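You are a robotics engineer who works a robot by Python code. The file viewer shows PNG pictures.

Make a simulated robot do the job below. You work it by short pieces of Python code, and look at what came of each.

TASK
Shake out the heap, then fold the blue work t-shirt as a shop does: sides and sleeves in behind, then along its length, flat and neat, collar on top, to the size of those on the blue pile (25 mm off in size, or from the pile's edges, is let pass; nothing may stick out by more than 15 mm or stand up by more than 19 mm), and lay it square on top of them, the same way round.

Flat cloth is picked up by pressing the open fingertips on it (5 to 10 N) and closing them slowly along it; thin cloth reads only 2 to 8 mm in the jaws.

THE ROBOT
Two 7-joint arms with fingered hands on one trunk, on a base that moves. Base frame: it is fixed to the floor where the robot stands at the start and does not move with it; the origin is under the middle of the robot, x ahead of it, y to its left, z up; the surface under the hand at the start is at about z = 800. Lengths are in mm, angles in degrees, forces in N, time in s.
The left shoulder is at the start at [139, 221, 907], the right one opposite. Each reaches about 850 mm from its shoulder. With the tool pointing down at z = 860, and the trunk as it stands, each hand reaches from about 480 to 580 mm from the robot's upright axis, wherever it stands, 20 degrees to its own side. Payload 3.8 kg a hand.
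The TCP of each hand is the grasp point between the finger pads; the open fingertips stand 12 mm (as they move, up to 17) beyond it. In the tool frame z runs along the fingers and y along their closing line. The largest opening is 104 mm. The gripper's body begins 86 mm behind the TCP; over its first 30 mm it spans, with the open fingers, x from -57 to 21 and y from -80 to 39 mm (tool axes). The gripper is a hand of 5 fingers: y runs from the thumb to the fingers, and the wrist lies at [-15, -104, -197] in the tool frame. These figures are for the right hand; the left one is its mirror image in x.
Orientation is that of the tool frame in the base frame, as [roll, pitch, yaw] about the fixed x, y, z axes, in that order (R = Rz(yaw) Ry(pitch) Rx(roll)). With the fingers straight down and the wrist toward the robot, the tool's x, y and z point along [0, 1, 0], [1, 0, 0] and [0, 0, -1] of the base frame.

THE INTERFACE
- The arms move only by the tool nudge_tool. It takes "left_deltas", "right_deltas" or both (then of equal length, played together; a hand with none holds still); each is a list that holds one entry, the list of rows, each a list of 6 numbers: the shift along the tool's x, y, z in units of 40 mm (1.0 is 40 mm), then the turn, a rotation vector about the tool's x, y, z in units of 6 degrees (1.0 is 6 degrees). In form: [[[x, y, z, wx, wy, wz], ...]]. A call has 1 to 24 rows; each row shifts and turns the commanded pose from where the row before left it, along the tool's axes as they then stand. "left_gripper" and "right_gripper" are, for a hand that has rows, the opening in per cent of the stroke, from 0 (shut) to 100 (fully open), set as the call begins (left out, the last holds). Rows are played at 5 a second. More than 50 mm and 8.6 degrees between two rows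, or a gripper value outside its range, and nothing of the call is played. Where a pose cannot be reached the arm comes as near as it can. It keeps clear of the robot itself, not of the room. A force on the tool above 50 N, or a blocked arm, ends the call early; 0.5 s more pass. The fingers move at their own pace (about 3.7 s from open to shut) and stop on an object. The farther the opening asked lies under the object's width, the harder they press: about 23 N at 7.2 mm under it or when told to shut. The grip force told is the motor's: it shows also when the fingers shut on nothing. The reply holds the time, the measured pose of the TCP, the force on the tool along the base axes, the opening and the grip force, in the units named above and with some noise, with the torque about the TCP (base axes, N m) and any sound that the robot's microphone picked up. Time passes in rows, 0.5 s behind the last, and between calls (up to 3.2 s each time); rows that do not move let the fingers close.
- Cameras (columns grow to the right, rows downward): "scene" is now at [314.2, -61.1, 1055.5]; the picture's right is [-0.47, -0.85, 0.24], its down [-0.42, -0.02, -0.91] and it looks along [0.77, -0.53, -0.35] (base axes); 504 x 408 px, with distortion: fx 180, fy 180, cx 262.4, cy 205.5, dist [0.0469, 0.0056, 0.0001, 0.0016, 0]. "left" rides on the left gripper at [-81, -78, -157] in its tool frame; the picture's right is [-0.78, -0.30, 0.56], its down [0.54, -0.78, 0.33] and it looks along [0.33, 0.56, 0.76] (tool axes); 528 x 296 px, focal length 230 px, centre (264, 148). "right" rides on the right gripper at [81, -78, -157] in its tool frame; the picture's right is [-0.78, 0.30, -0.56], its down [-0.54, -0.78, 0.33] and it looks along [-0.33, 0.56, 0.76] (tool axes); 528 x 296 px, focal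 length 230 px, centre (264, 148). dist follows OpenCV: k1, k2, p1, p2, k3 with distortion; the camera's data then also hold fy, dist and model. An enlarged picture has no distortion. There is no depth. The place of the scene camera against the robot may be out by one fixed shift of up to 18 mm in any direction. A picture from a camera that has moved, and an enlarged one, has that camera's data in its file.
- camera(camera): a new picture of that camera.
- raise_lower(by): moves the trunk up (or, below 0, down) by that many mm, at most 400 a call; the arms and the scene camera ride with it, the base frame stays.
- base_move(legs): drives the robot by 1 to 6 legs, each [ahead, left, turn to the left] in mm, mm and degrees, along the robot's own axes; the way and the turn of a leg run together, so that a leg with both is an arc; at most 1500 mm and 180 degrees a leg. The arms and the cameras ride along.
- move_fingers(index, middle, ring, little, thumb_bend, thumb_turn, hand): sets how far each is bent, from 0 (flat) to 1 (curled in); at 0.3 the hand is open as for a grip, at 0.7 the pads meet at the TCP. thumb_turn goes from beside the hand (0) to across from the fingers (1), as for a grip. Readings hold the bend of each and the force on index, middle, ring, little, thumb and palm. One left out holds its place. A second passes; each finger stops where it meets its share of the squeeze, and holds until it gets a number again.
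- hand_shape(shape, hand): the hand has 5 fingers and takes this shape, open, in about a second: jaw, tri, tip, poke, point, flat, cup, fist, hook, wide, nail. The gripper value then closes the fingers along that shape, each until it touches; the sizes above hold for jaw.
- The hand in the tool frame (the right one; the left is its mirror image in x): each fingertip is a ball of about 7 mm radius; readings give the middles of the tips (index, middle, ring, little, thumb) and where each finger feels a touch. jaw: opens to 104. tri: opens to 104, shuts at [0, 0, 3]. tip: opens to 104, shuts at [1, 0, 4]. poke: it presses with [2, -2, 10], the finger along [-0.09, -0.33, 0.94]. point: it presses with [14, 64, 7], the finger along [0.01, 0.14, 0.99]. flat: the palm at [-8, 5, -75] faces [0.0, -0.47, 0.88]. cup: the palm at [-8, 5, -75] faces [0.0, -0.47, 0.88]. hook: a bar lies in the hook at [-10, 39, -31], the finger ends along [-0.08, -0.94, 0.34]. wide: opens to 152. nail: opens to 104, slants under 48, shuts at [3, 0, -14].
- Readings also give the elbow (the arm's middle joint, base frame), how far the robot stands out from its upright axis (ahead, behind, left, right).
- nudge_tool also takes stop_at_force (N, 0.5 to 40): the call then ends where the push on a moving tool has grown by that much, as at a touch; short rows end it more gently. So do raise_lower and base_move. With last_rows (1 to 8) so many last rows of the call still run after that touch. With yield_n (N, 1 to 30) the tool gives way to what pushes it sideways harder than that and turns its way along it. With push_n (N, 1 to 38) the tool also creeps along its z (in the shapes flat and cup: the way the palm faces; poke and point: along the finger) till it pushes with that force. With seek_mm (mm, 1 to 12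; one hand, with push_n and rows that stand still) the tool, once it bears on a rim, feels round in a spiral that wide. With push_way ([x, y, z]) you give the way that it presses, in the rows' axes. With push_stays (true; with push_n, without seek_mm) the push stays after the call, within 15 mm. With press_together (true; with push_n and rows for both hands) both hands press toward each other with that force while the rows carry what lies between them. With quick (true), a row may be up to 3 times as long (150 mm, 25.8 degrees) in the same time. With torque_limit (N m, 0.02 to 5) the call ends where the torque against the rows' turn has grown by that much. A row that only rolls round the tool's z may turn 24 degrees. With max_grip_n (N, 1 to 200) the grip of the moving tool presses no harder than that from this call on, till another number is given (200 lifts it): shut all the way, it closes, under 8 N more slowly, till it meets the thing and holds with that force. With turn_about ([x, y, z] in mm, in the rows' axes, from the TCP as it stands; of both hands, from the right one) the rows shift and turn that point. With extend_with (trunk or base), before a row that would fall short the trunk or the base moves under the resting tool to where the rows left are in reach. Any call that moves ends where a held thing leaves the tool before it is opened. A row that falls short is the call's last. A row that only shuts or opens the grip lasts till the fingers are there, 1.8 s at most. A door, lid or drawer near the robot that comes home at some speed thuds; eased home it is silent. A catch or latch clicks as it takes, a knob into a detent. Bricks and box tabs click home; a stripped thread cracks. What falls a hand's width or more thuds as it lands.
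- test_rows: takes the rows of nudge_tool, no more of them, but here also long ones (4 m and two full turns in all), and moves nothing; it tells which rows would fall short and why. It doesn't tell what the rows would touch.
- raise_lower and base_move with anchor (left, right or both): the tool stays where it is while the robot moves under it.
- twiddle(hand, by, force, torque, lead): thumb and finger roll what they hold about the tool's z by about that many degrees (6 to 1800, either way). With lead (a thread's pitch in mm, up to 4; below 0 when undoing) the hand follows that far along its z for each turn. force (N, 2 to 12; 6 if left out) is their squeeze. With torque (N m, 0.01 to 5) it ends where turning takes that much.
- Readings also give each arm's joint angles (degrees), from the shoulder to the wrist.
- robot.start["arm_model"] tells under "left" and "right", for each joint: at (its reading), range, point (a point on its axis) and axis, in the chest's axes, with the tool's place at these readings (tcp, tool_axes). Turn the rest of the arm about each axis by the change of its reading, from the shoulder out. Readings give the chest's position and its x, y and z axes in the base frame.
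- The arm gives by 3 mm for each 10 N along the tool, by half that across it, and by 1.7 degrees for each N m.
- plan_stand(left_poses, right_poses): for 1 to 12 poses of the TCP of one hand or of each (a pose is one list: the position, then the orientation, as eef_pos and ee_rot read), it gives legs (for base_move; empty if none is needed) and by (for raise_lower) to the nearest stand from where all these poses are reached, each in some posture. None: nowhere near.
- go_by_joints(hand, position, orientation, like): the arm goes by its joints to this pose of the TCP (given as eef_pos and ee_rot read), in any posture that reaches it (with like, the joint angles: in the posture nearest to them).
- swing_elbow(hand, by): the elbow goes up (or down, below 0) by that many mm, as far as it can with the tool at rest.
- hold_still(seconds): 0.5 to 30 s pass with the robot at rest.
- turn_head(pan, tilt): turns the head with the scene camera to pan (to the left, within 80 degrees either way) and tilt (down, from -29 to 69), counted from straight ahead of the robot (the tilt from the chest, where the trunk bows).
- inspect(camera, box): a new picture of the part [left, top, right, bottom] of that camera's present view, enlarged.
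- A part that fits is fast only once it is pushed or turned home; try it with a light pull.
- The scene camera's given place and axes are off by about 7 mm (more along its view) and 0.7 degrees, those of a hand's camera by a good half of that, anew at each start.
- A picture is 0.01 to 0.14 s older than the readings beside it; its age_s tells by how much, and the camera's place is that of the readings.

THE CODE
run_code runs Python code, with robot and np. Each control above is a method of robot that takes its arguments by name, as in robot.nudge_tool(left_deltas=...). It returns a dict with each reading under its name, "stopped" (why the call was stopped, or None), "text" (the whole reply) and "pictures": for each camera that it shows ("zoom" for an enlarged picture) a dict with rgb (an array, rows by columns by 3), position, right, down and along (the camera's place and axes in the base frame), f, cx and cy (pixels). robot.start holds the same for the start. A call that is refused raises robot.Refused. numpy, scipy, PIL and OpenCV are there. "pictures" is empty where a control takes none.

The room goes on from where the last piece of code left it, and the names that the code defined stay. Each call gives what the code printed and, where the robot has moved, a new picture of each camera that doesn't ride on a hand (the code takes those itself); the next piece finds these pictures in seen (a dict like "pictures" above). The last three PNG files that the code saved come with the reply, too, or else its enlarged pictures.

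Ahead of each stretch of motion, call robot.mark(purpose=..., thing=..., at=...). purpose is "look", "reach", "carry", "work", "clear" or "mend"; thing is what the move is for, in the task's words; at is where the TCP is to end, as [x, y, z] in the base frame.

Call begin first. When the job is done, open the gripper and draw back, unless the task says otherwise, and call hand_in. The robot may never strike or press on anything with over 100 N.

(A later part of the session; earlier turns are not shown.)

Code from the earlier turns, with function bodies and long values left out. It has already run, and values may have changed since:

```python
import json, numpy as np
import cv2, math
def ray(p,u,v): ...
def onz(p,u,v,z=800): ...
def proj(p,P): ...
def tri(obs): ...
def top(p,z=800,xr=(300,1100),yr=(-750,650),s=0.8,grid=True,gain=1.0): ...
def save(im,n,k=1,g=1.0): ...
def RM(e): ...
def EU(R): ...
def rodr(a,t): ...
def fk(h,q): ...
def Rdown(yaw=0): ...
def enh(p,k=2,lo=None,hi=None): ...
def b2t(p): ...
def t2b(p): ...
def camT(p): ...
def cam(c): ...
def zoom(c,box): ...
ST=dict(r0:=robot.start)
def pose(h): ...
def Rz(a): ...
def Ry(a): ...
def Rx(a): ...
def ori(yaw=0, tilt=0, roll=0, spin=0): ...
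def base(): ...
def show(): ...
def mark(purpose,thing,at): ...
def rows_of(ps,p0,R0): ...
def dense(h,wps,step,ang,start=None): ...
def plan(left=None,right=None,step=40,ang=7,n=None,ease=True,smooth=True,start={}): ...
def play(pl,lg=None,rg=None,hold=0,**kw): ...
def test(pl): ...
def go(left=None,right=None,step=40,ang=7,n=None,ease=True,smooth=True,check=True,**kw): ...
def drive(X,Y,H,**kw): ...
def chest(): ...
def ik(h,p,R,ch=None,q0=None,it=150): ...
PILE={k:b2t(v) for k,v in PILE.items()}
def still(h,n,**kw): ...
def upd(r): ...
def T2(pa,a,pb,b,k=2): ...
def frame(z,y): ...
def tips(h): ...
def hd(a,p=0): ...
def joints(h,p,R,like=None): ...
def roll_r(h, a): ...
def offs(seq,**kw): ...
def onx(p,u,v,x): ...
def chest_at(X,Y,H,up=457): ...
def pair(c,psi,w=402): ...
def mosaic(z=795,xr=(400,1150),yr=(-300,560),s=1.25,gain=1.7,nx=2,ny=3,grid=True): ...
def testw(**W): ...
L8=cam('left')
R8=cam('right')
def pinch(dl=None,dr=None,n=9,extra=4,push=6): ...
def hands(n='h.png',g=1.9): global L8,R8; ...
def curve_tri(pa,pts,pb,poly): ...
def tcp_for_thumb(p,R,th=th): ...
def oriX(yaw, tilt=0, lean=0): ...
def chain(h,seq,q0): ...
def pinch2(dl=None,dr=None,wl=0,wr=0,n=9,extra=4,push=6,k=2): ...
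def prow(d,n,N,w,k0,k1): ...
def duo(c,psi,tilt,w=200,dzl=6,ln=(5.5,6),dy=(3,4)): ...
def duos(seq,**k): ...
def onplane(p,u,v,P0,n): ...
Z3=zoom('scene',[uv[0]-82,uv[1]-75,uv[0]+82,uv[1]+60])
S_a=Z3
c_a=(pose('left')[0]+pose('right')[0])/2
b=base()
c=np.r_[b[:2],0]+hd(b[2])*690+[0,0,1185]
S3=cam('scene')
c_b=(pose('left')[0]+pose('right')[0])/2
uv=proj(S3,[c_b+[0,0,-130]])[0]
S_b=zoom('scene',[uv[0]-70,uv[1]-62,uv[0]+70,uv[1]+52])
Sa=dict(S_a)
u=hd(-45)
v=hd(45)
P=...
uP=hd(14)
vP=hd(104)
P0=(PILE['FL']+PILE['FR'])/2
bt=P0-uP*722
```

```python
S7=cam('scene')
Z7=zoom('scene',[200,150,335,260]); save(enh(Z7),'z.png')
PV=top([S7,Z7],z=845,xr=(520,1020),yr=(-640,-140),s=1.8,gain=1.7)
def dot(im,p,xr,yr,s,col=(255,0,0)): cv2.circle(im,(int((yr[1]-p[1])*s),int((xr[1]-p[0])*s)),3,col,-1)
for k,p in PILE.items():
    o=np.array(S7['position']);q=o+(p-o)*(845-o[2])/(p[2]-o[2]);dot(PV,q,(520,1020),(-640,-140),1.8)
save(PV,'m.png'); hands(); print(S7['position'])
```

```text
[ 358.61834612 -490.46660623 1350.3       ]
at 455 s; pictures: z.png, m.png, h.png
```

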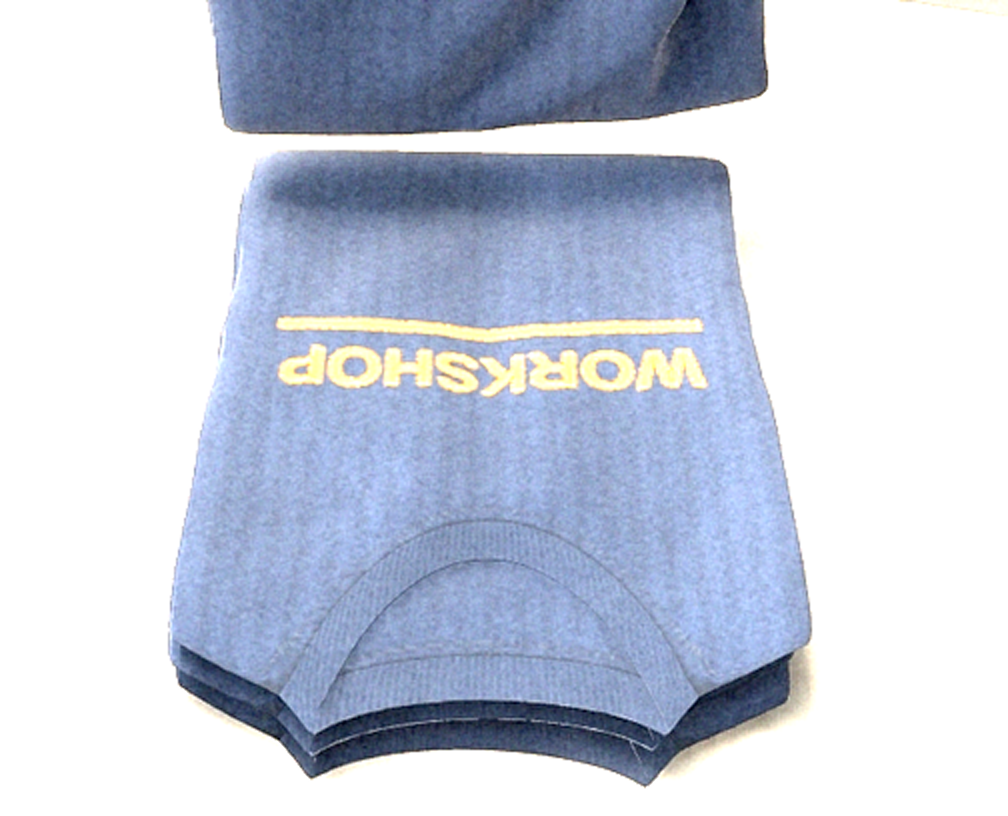

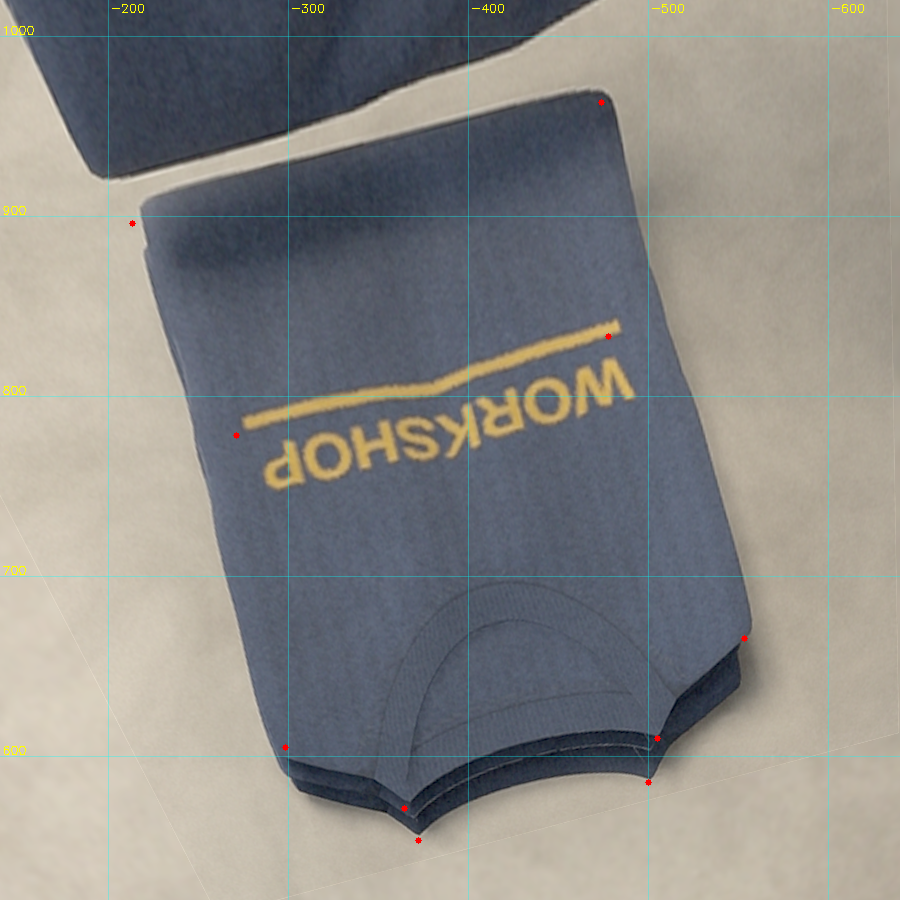

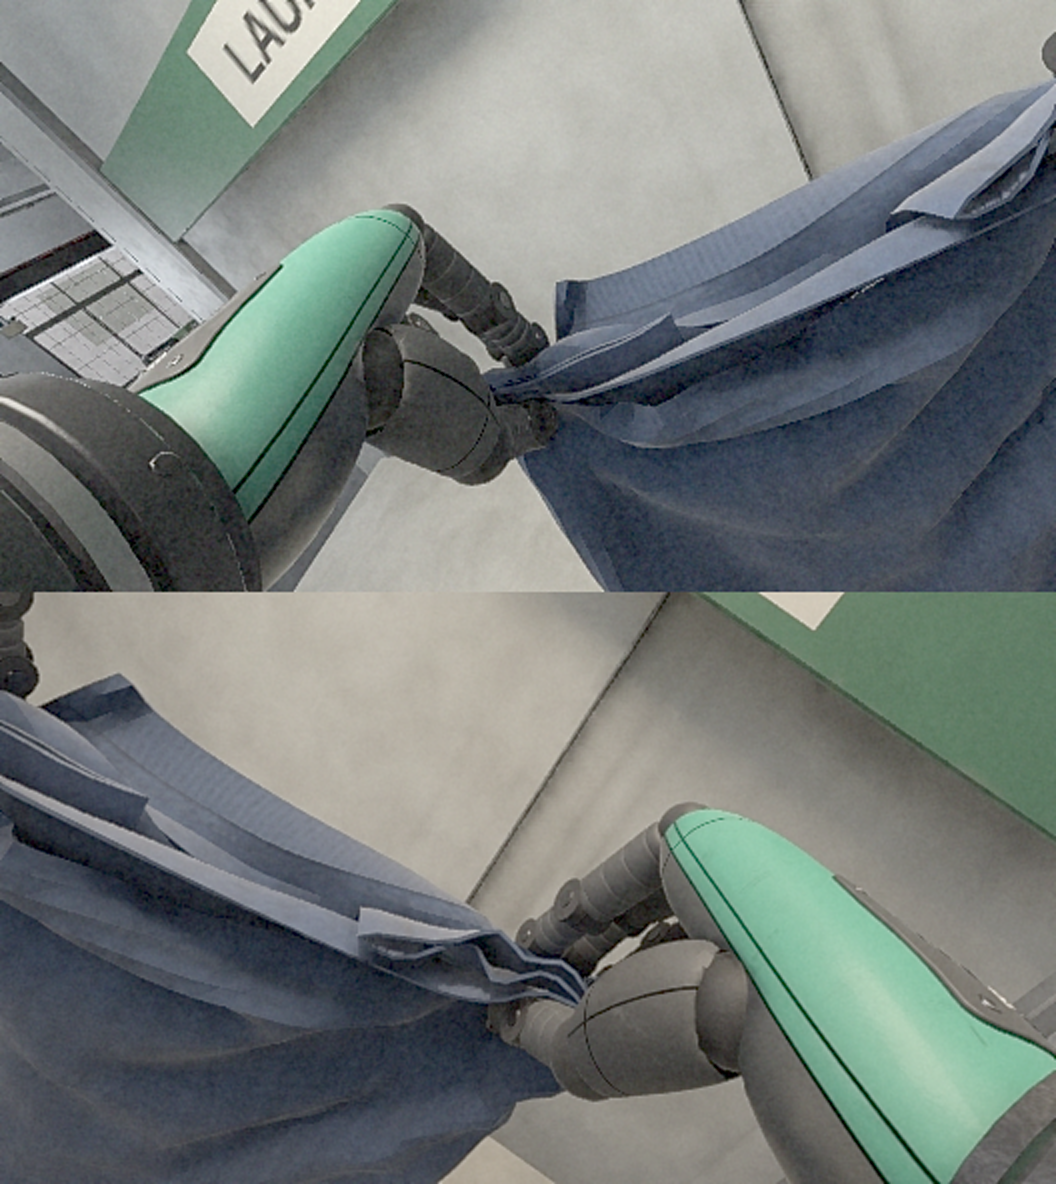

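```python
P0=np.array([933,-347,0.]); uP=hd(13.7); vP=hd(103.7)
def uvz(p): return np.round([(p-P0)@uP,(p-P0)@vP,p[2]])
def UV(u,v,z): return P0+uP*u+vP*v+[0,0,z]
for n,uv,z in [('FL',(258,158),848),('FR',(724,162),848),('NL',(175,640),838),('NR',(808,640),844),('CL',(313,734),833),('CR',(668,738),831),('midL',(205,420),846),('midR',(775,420),846),('barL',(278,324),850),('barR',(702,325),850)]: print(n,uvz(onz(Z7,uv[0]/2,uv[1]/2,z)))
print('hands',uvz(pose('left')[0]),uvz(pose('right')[0]))
for du in (-70,-55,-40,-25,-10):
    print(du,[uvz(onplane(Z7,a/2,b/2,UV(du,0,0),uP)) for a,b in [(226,128),(480,130),(767,90)]])
```

```text
FL [ -3. 130. 848.]
FR [  -1. -135.  848.]
NL [-308.  130.  838.]
NR [-305. -142.  844.]
CL [-347.   67.  833.]
CR [-345.  -81.  831.]
midL [-192.  132.  846.]
midR [-186. -142.  846.]
barL [-133.  104.  850.]
barR [-128. -111.  850.]
hands [ -25.  107. 1192.] [ -21.  -94. 1186.]
-70 [array([-70., 128., 924.]), array([-70.,   3., 925.]), array([ -70., -133.,  951.])]
-55 [array([-55., 132., 911.]), array([-55.,   3., 913.]), array([ -55., -137.,  940.])]
-40 [array([-40., 136., 899.]), array([-40.,   3., 900.]), array([ -40., -140.,  928.])]
-25 [array([-25., 140., 887.]), array([-25.,   3., 888.]), array([ -25., -144.,  917.])]
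-10 [array([-10., 143., 875.]), array([-10.,   4., 876.]), array([ -10., -148.,  906.])]
at 455 s; pictures: none, as the robot has not moved
```

```python
def D(u,v,z,t): return (UV(u,v,z),13.7,t)
full=[D(25,6,1150,35),D(38,6,1100,36),D(-35,5,1084,37),D(-118,3,1044,38),D(-190,0,980,39),D(-232,-3,918,40),D(-250,-4,878,40)]
print(test(plan(**duos(full,dzl=8),step=22)))
mark('carry','folded t-shirt onto the blue pile',UV(-255,-104,872))
go(**duos(full[:2],dzl=8),step=18); show()
def look(n='z.png',box=None):
    global S8,Z8
    S8=cam('scene'); Z8=zoom('scene',box or [185,110,350,260]); save(enh(Z8),n)
look()
```

```text
(24, 'every row is in reach')
t=457.5 stop=None base=[ 243.8 -519.7   15. ] trunk=[-315.0, 141.0]
 l p=[ 944.7 -234.  1108.5] z=[ 0.58  0.09 -0.81] y=[0.76 0.29 0.58] F=[-0.1 -0.7  0.1] open=0.7 grip=22.8 ff=[0.1, 0.1, 0.1, 0.0, 0.0, 0.0] q=[58, 11, -36, 72, -2, -51, 44]
 r p=[ 991.2 -427.6 1099.7] z=[ 0.54  0.26 -0.8 ] y=[0.79 0.19 0.59] F=[-0.   0.7 -0.7] open=0.0 grip=23.0 ff=[0.0, 0.0, 0.0, 0.0, 0.0, 0.1] q=[67, 26, -57, 75, 11, -46, 58]
at 458 s; pictures: scene, z.png
```

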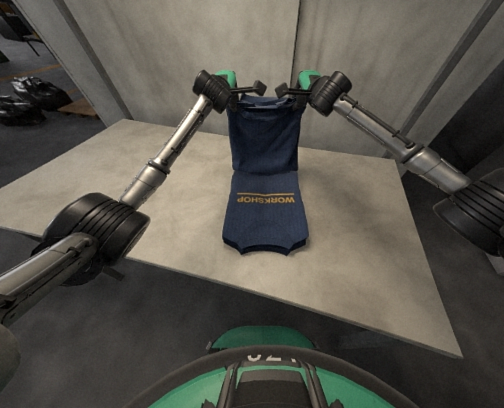

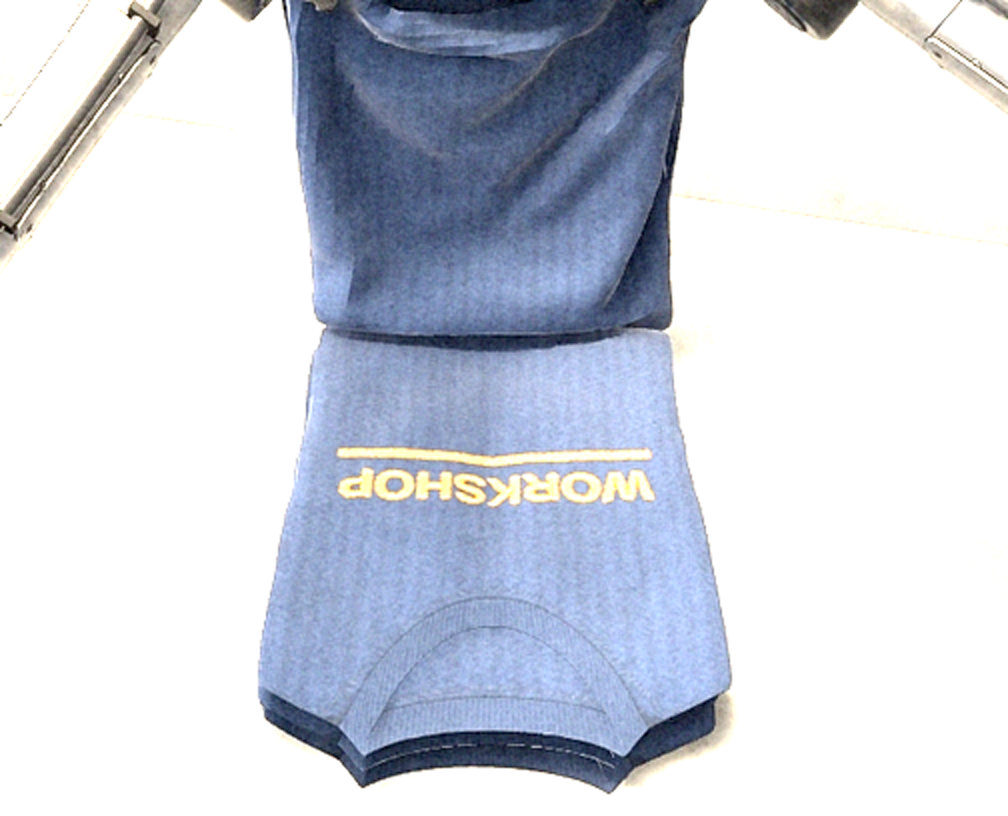

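```python
ZA=zoom('scene',[220,140,275,185]); ZB=zoom('scene',[262,140,317,185])
save(enh(ZA),'z.png'); save(enh(ZB),'z2.png'); hands()
for du in (-25,-10,5,20):
    print(du,[uvz(onplane(Z8,a/2,b/2,UV(du,0,0),uP)) for a,b in [(314,318),(490,335),(672,325)]])
```

```text
-25 [array([-25., 130., 879.]), array([-25.,   1., 865.]), array([ -25., -132.,  877.])]
-10 [array([-10., 134., 866.]), array([-10.,   1., 852.]), array([ -10., -135.,  865.])]
5 [array([  5., 137., 854.]), array([  5.,   1., 839.]), array([   5., -139.,  852.])]
20 [array([ 20., 141., 841.]), array([ 20.,   1., 827.]), array([  20., -142.,  840.])]
at 458 s; pictures: z.png, z2.png, h.png
```

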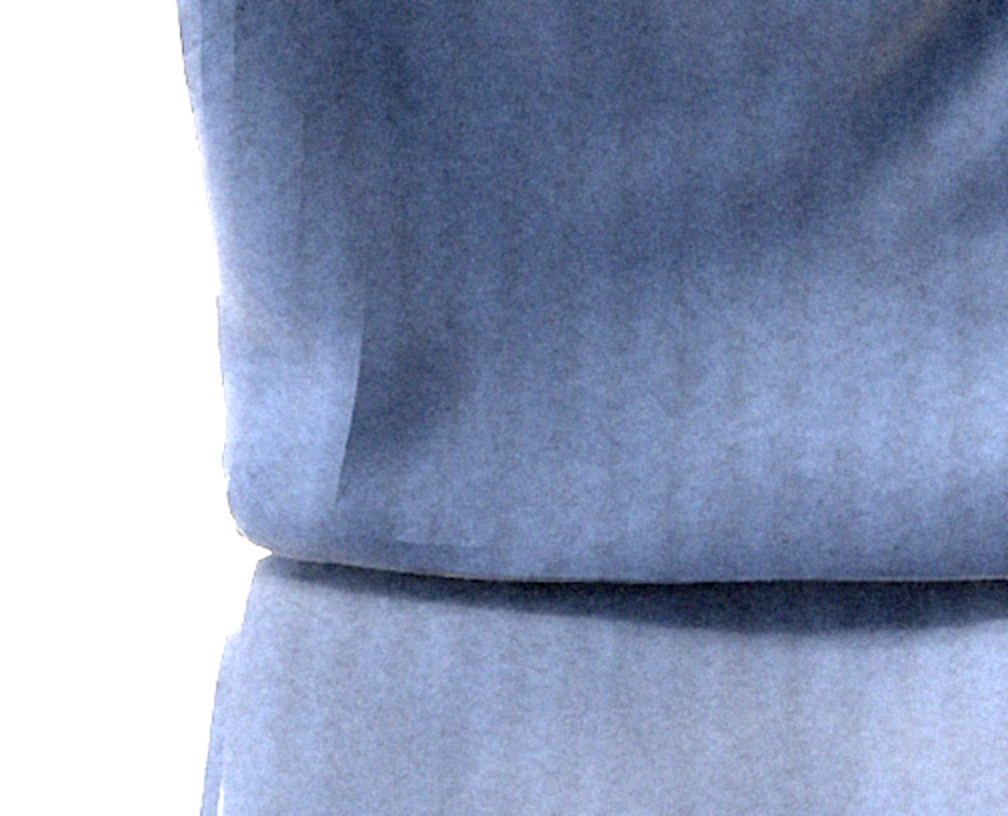

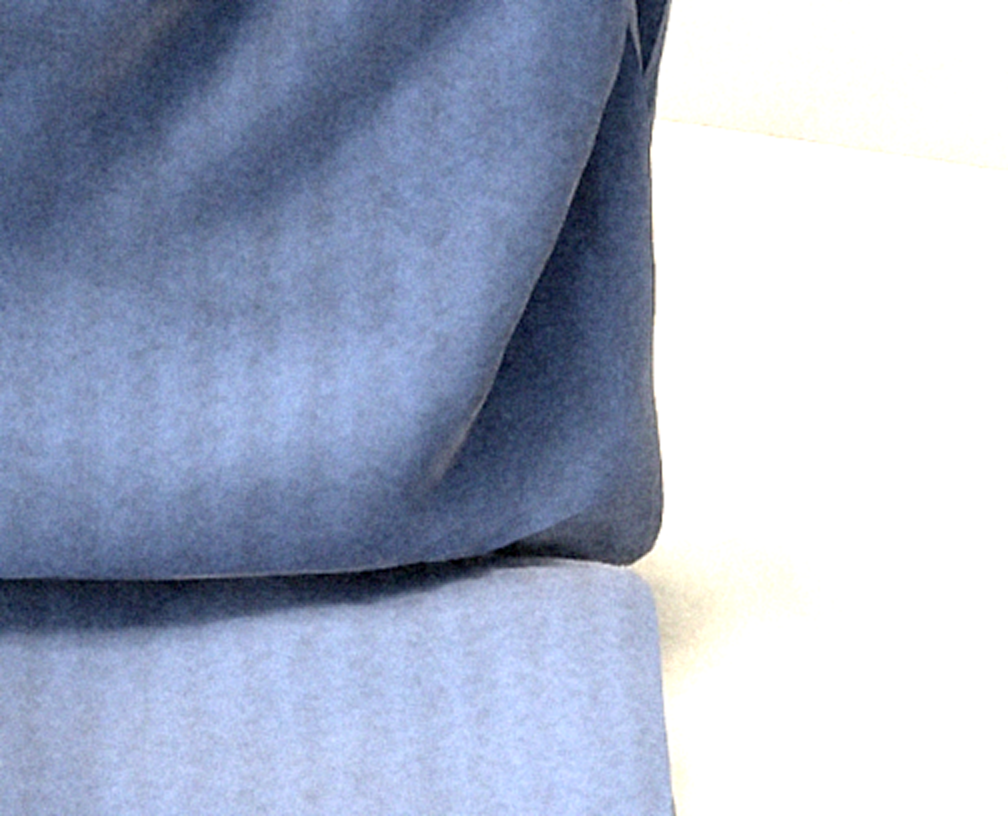

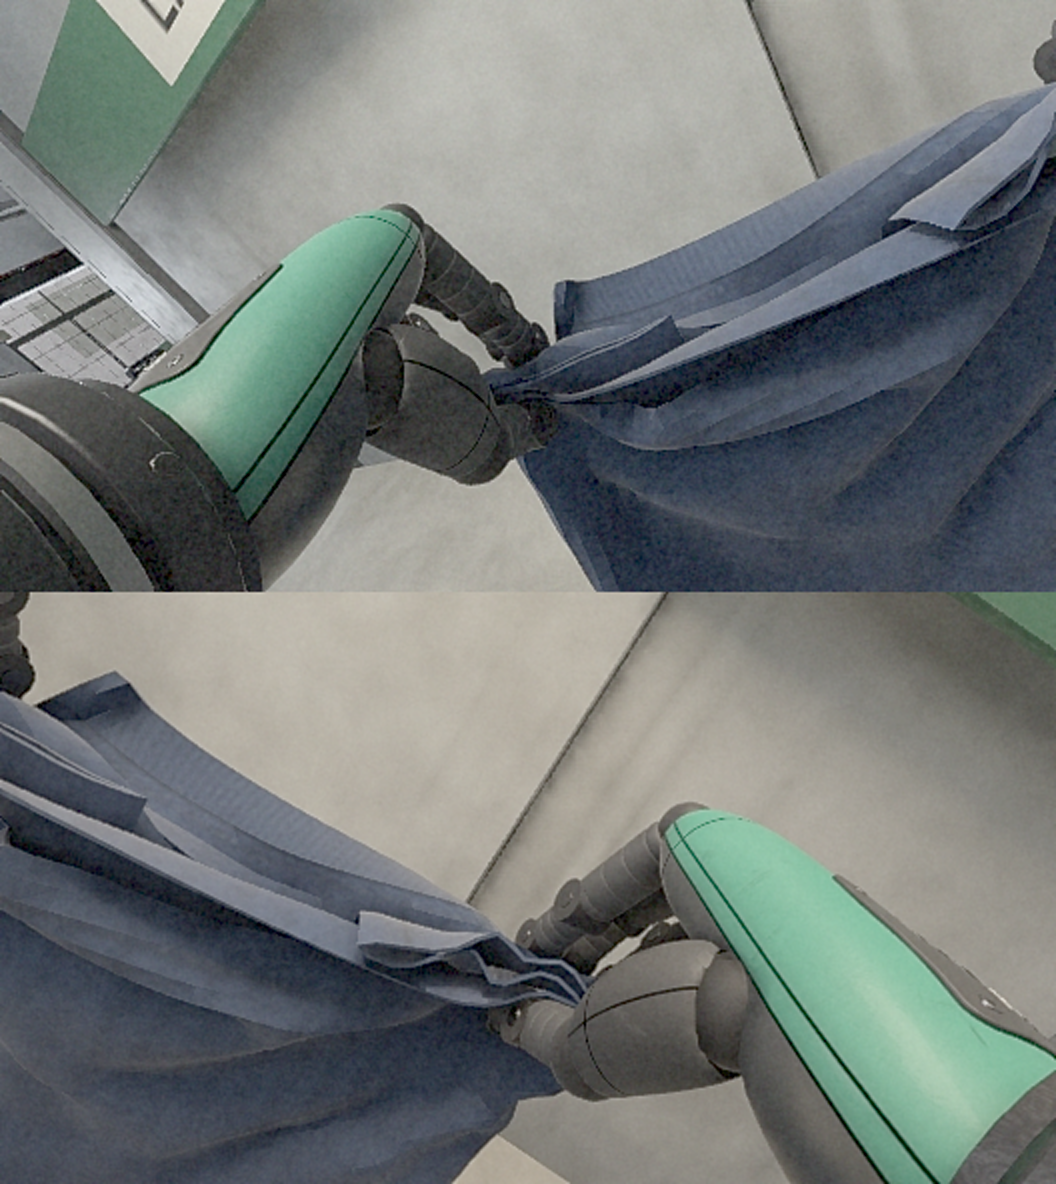

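```python
go(**duos([D(58,6,1116,37),D(74,6,1102,38)],dzl=8),step=14); show()
ZA=zoom('scene',[215,125,320,200]); save(enh(ZA),'z.png')
```

```text
t=459.3 stop=None base=[ 243.8 -519.7   15. ] trunk=[-315.0, 141.0]
 l p=[ 979.7 -226.1 1109.6] z=[ 0.61  0.1  -0.79] y=[0.74 0.29 0.61] F=[-0.9 -0.8 -0.5] open=0.7 grip=22.9 ff=[0.0, 0.0, 0.1, 0.1, 0.0, 0.1] q=[64, 7, -36, 59, -4, -43, 45]
 r p=[1027.4 -420.3 1101.5] z=[ 0.57  0.27 -0.78] y=[0.77 0.17 0.62] F=[ 0.2  0.7 -0.9] open=0.0 grip=23.4 ff=[0.0, 0.1, 0.0, 0.1, 0.0, 0.1] q=[71, 20, -58, 62, 9, -38, 58]
at 460 s; pictures: scene, z.png
```

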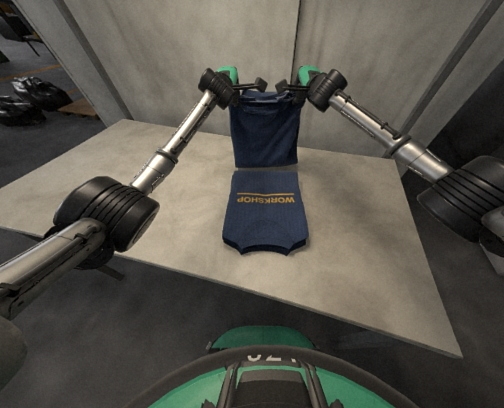

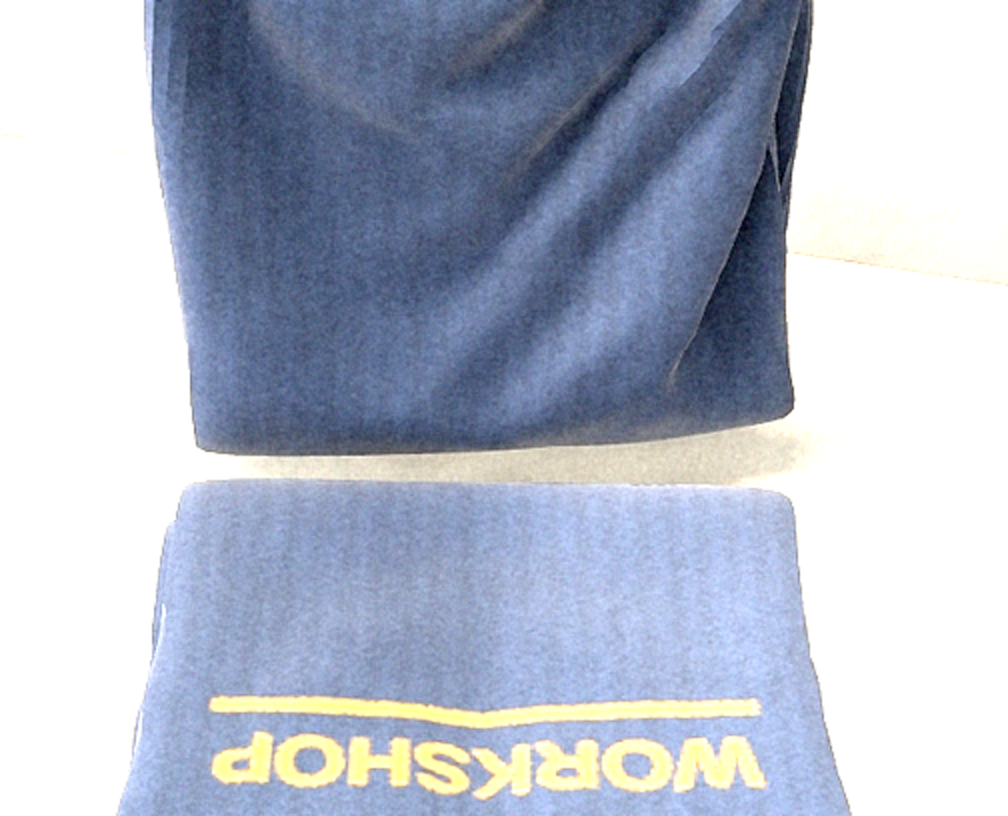

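```python
for du in (35,50,65):
    print(du,[uvz(onplane(ZA,a/2,b/2,UV(du,0,0),uP)) for a,b in [(196,445),(490,452),(793,412)]])
go(**duos([D(25,5,1096,38),D(-38,4,1080,38),D(-115,2,1036,39),D(-180,-1,975,39),D(-215,-3,925,40)],dzl=8),step=18); show()
look(box=[185,120,350,270]); hands()
```

```text
35 [array([ 35., 130., 842.]), array([ 35.,  -4., 841.]), array([  35., -138.,  866.])]
50 [array([ 50., 133., 830.]), array([ 50.,  -4., 829.]), array([  50., -141.,  854.])]
65 [array([ 65., 136., 818.]), array([ 65.,  -4., 817.]), array([  65., -144.,  843.])]
t=464.8 stop=None base=[ 243.8 -519.7   15. ] trunk=[-315.0, 141.0]
 l p=[ 700.9 -302.7  932.1] z=[ 0.64  0.11 -0.76] y=[0.72 0.27 0.64] F=[ 0.3 -0.9 -0.1] open=0.7 grip=23.4 ff=[0.0, 0.0, 0.0, 0.1, 0.0, 0.0] q=[7, 30, -41, 119, -40, -54, 72]
 r p=[ 748.2 -497.7  925.9] z=[ 0.59  0.27 -0.76] y=[0.75 0.17 0.64] F=[ 0.6  0.8 -0.3] open=0.0 grip=23.2 ff=[0.0, 0.0, 0.0, 0.1, 0.0, 0.1] q=[27, 49, -64, 121, -36, -59, 93]
at 466 s; pictures: scene, z.png, h.png
```

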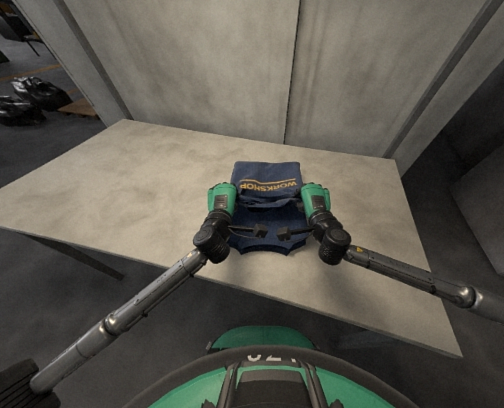

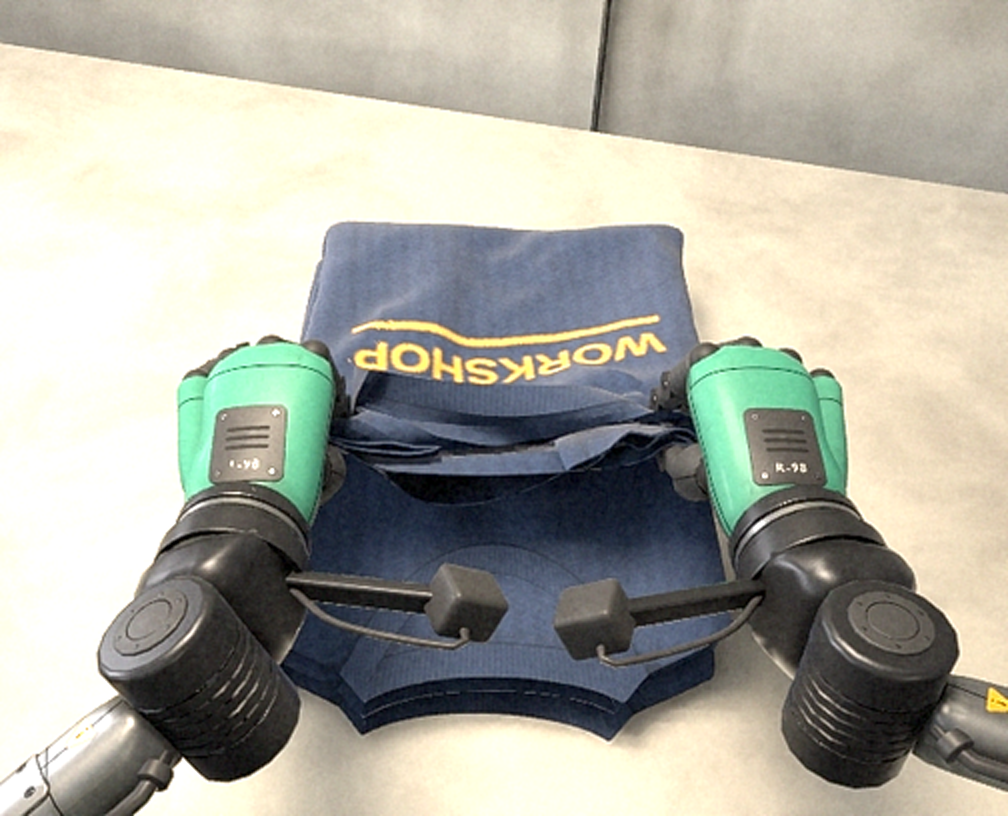

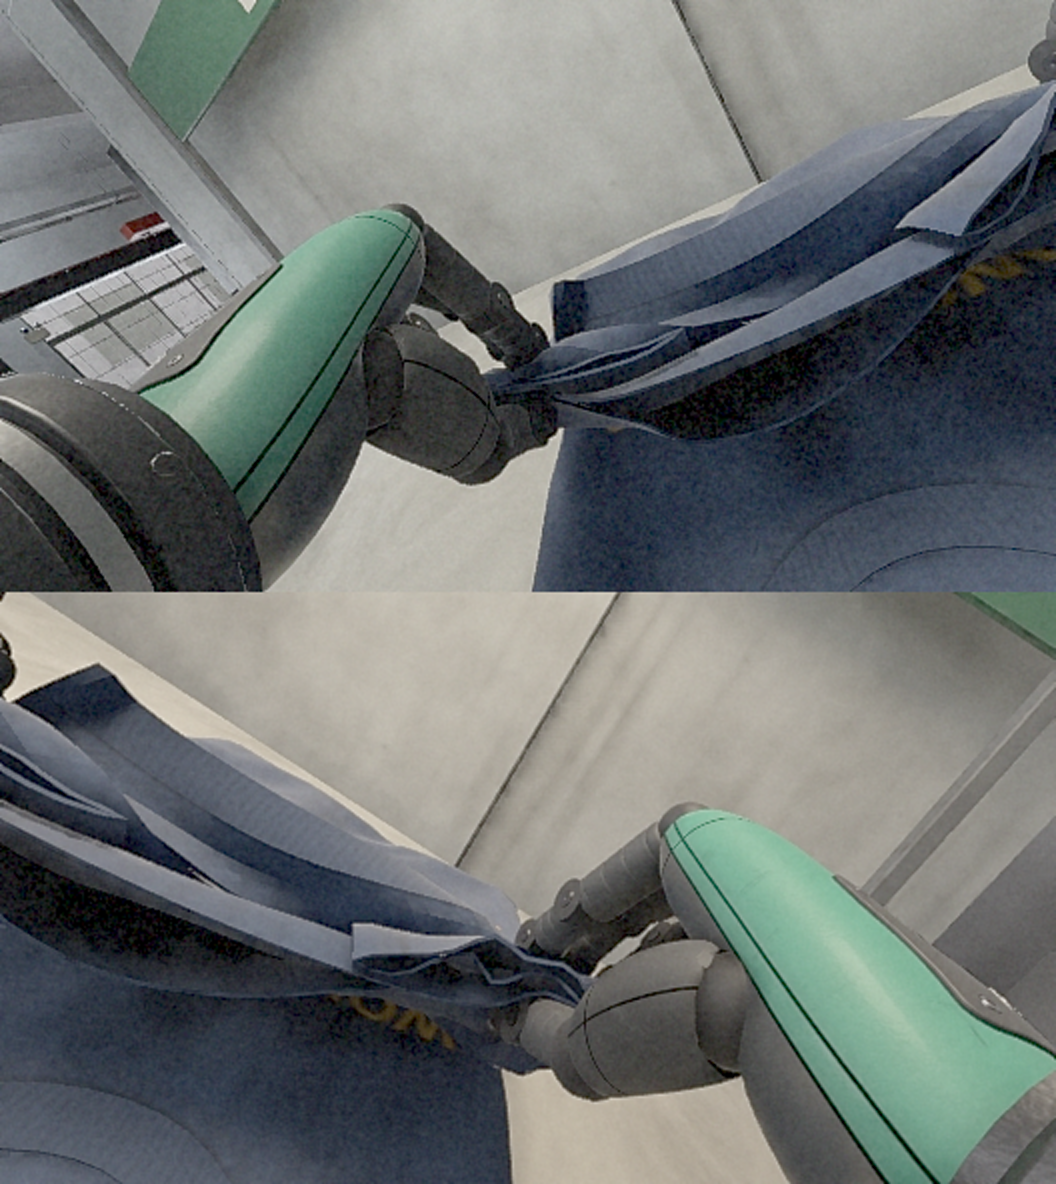

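```python
for n,uv in [('FL',(330,228)),('FM',(510,228)),('FR',(682,231)),('L2',(303,335)),('R2',(700,335)),('barL',(353,329)),('barM',(480,342)),('barR',(659,320))]:
    print(n,[uvz(onz(Z8,uv[0]/2,uv[1]/2,z)) for z in (858,868,880)])
ZA=zoom('scene',[222,148,312,220]); save(enh(ZA),'z.png')
print('hands',uvz(pose('left')[0]),uvz(pose('right')[0]))
```

```text
FL [array([ 45., 129., 858.]), array([ 32., 126., 868.]), array([ 16., 123., 880.])]
FM [array([ 48., -14., 858.]), array([ 35., -14., 868.]), array([ 20., -13., 880.])]
FR [array([  48., -150.,  858.]), array([  35., -147.,  868.]), array([  19., -144.,  880.])]
L2 [array([-78., 134., 858.]), array([-88., 131., 868.]), array([-101.,  128.,  880.])]
R2 [array([ -71., -150.,  858.]), array([ -81., -147.,  868.]), array([ -94., -144.,  880.])]
barL [array([-71.,  99., 858.]), array([-81.,  97., 868.]), array([-94.,  94., 880.])]
barM [array([-82.,   7., 858.]), array([-92.,   7., 868.]), array([-105.,    7.,  880.])]
barR [array([ -56., -123.,  858.]), array([ -67., -120.,  868.]), array([ -80., -117.,  880.])]
hands [-215.   98.  932.] [-215. -103.  926.]
at 469 s; pictures: z.png
```

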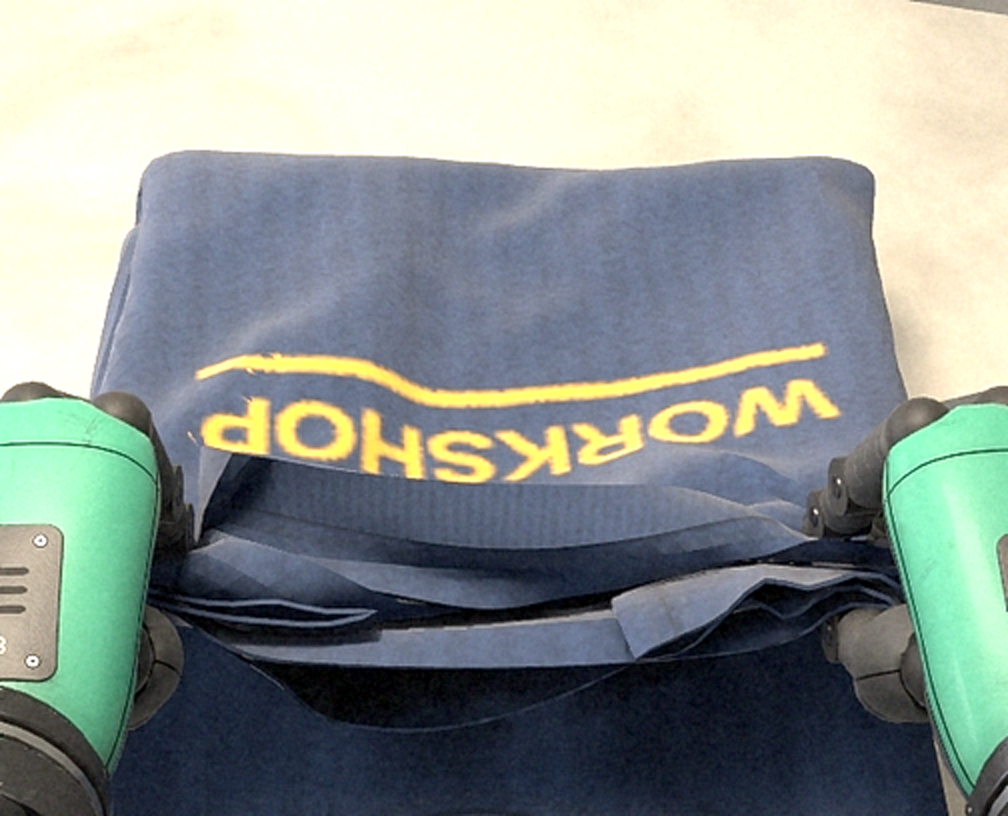

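```python
go(**duos([D(-251,1,917,41)],dzl=8),step=10); show()
look(box=[195,140,340,262]); hands()
```

```text
t=471.8 stop=None base=[ 243.8 -519.7   15. ] trunk=[-315.0, 141.0]
 l p=[ 665.5 -308.6  925.7] z=[ 0.64  0.12 -0.76] y=[0.71 0.28 0.65] F=[ 0.1 -0.6 -0.4] open=0.7 grip=22.7 ff=[0.0, 0.1, 0.0, 0.0, 0.1, 0.0] q=[1, 32, -42, 124, -46, -55, 76]
 r p=[ 712.6 -503.5  917.1] z=[ 0.61  0.27 -0.75] y=[0.74 0.16 0.66] F=[ 0.2  0.8 -0.5] open=0.0 grip=23.2 ff=[0.0, 0.0, 0.1, 0.0, 0.0, 0.1] q=[22, 50, -65, 124, -43, -63, 96]
at 473 s; pictures: scene, z.png, h.png
```

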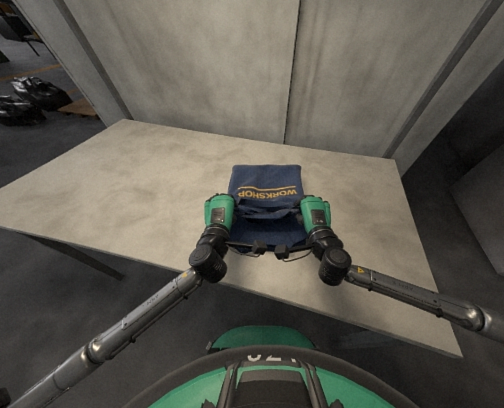

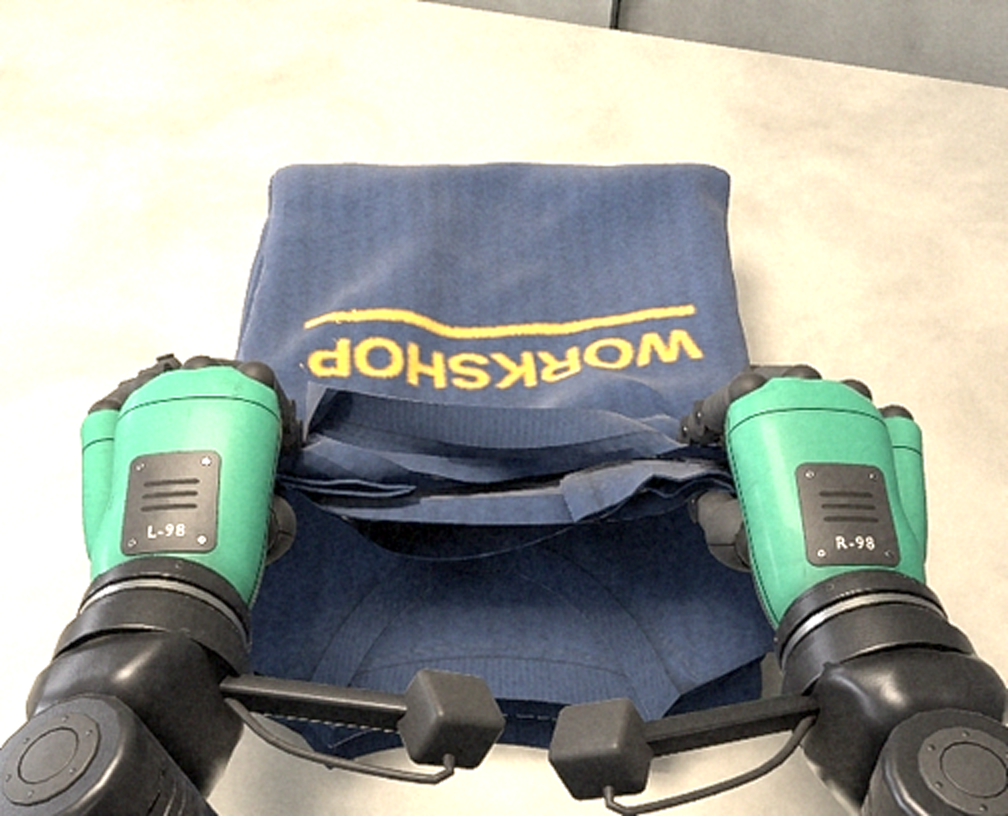

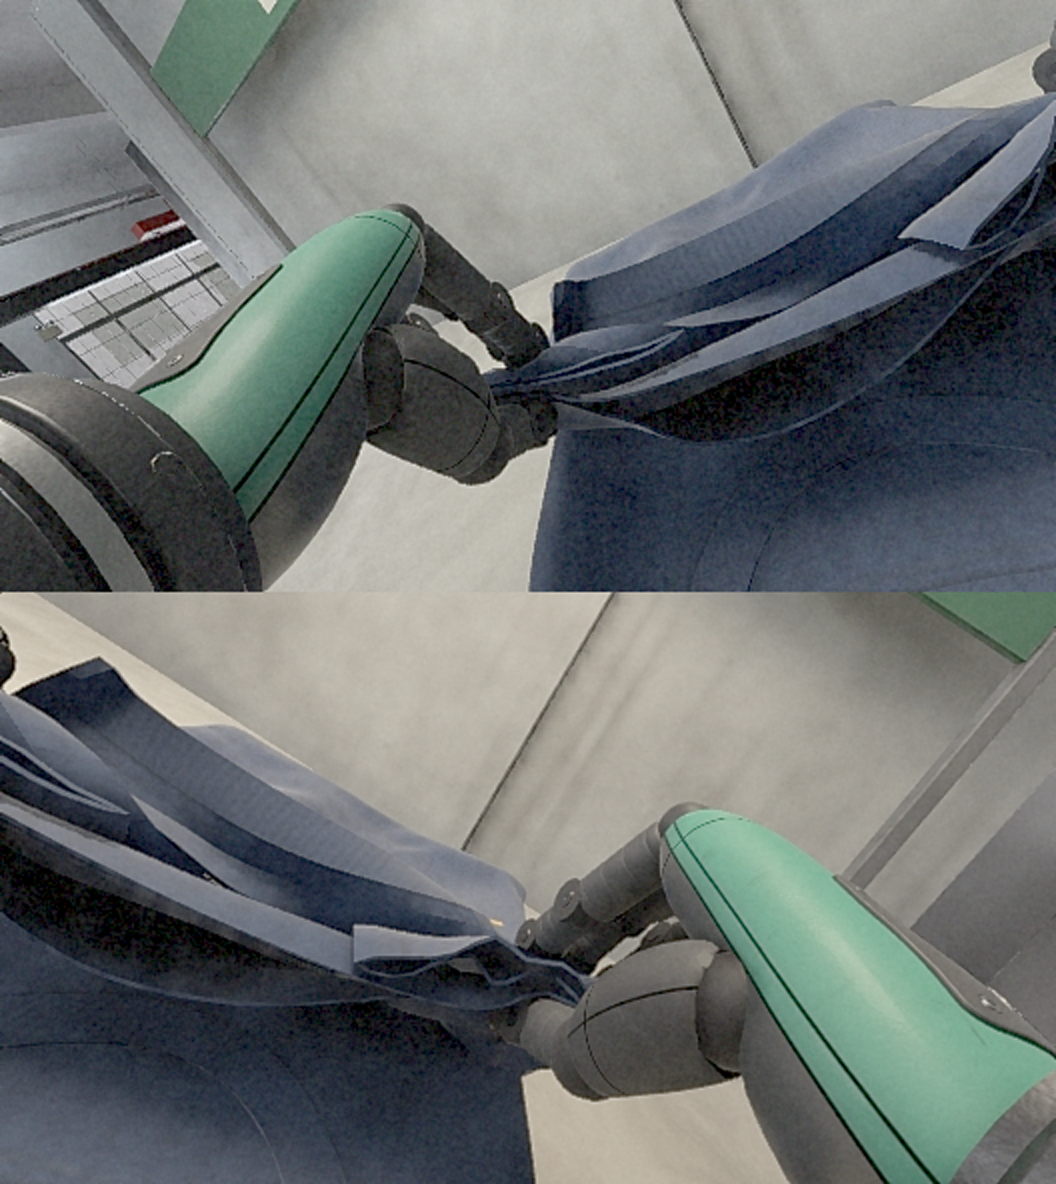

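```python
for n,uv in [('FL',(272,170)),('FM',(510,163)),('FR',(730,172)),('L2',(240,350)),('R2',(748,360)),('barL',(306,325)),('barM',(480,332)),('barR',(694,310))]:
    print(n,[uvz(onz(Z8,uv[0]/2,uv[1]/2,z)) for z in (858,868,880)])
print('pile collar L',uvz(onz(Z8,332/2,753/2,792)))
ZA=zoom('scene',[222,150,312,222]); save(enh(ZA),'z.png')
print(T2(L8,(565,280),R8,(100,67)),T2(L8,(900,237),R8,(353,333)),T2(L8,(668,325),R8,(130,220)))
```

```text
FL [array([ 22., 138., 858.]), array([  9., 135., 868.]), array([ -6., 132., 880.])]
FM [array([ 32., -13., 858.]), array([ 20., -13., 868.]), array([  4., -13., 880.])]
FR [array([  27., -153.,  858.]), array([  14., -150.,  868.]), array([  -1., -146.,  880.])]
L2 [array([-135.,  136.,  858.]), array([-144.,  133.,  868.]), array([-155.,  130.,  880.])]
R2 [array([-136., -145.,  858.]), array([-145., -142.,  868.]), array([-156., -139.,  880.])]
barL [array([-115.,  101.,  858.]), array([-124.,   99.,  868.]), array([-136.,   97.,  880.])]
barM [array([-118.,    3.,  858.]), array([-127.,    3.,  868.]), array([-139.,    3.,  880.])]
barR [array([ -97., -119.,  858.]), array([-108., -116.,  868.]), array([-120., -114.,  880.])]
pile collar L [-341.   71.  792.]
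(array([ 661., -350.,  955.]), 5.3) (array([ 685., -440.,  917.]), 6.8) (array([ 659., -375.,  925.]), 8.2)
at 476 s; pictures: z.png
```

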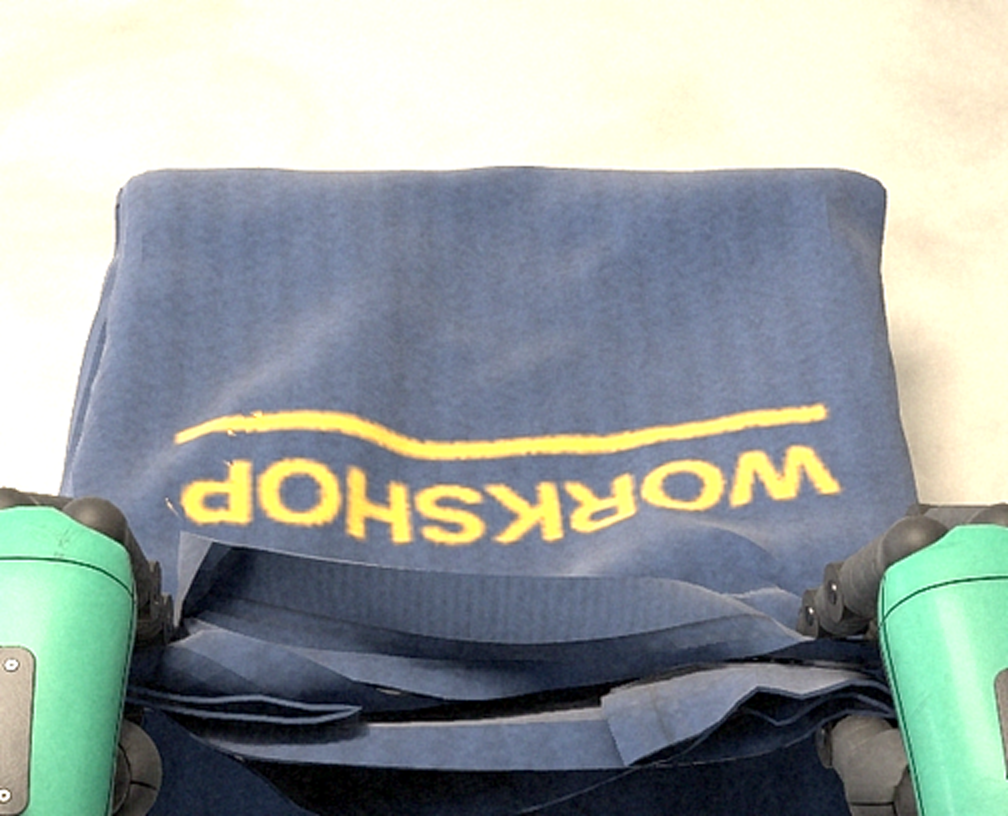

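```python
r=go(**duos([D(-260,0,895,42),D(-264,-1,874,42)],dzl=8),step=10); show()
print([uvz(p) for p in tips('left')],[uvz(p) for p in tips('right')])
look(box=[195,150,340,268]); hands()
```

```text
t=481.3 stop=None base=[ 243.8 -519.7   15. ] trunk=[-315.0, 141.0]
 l p=[ 652.5 -312.9  885.2] z=[ 0.66  0.13 -0.74] y=[0.69 0.28 0.67] F=[-0.1  0.2  5.3] open=0.7 grip=22.5 ff=[0.0, 0.0, 0.0, 0.1, 0.0, 0.0] q=[-3, 31, -44, 118, -58, -52, 85]
 r p=[ 700.  -506.9  875.6] z=[ 0.62  0.28 -0.73] y=[0.72 0.16 0.68] F=[0.2 0.5 4.1] open=0.0 grip=22.7 ff=[0.0, 0.0, 0.0, 0.0, 0.0, 0.1] q=[19, 48, -68, 118, -53, -61, 104]

[array([-260.,   93.,  883.]), array([-259.,  106.,  883.]), array([-265.,  127.,  883.]), array([-246.,  147.,  917.]), array([-276.,  103.,  871.])] [array([-256.,  -92.,  877.]), array([-257., -110.,  874.]), array([-262., -128.,  873.]), array([-268., -145.,  880.]), array([-272.,  -95.,  865.])]
at 482 s; pictures: scene, z.png, h.png
```

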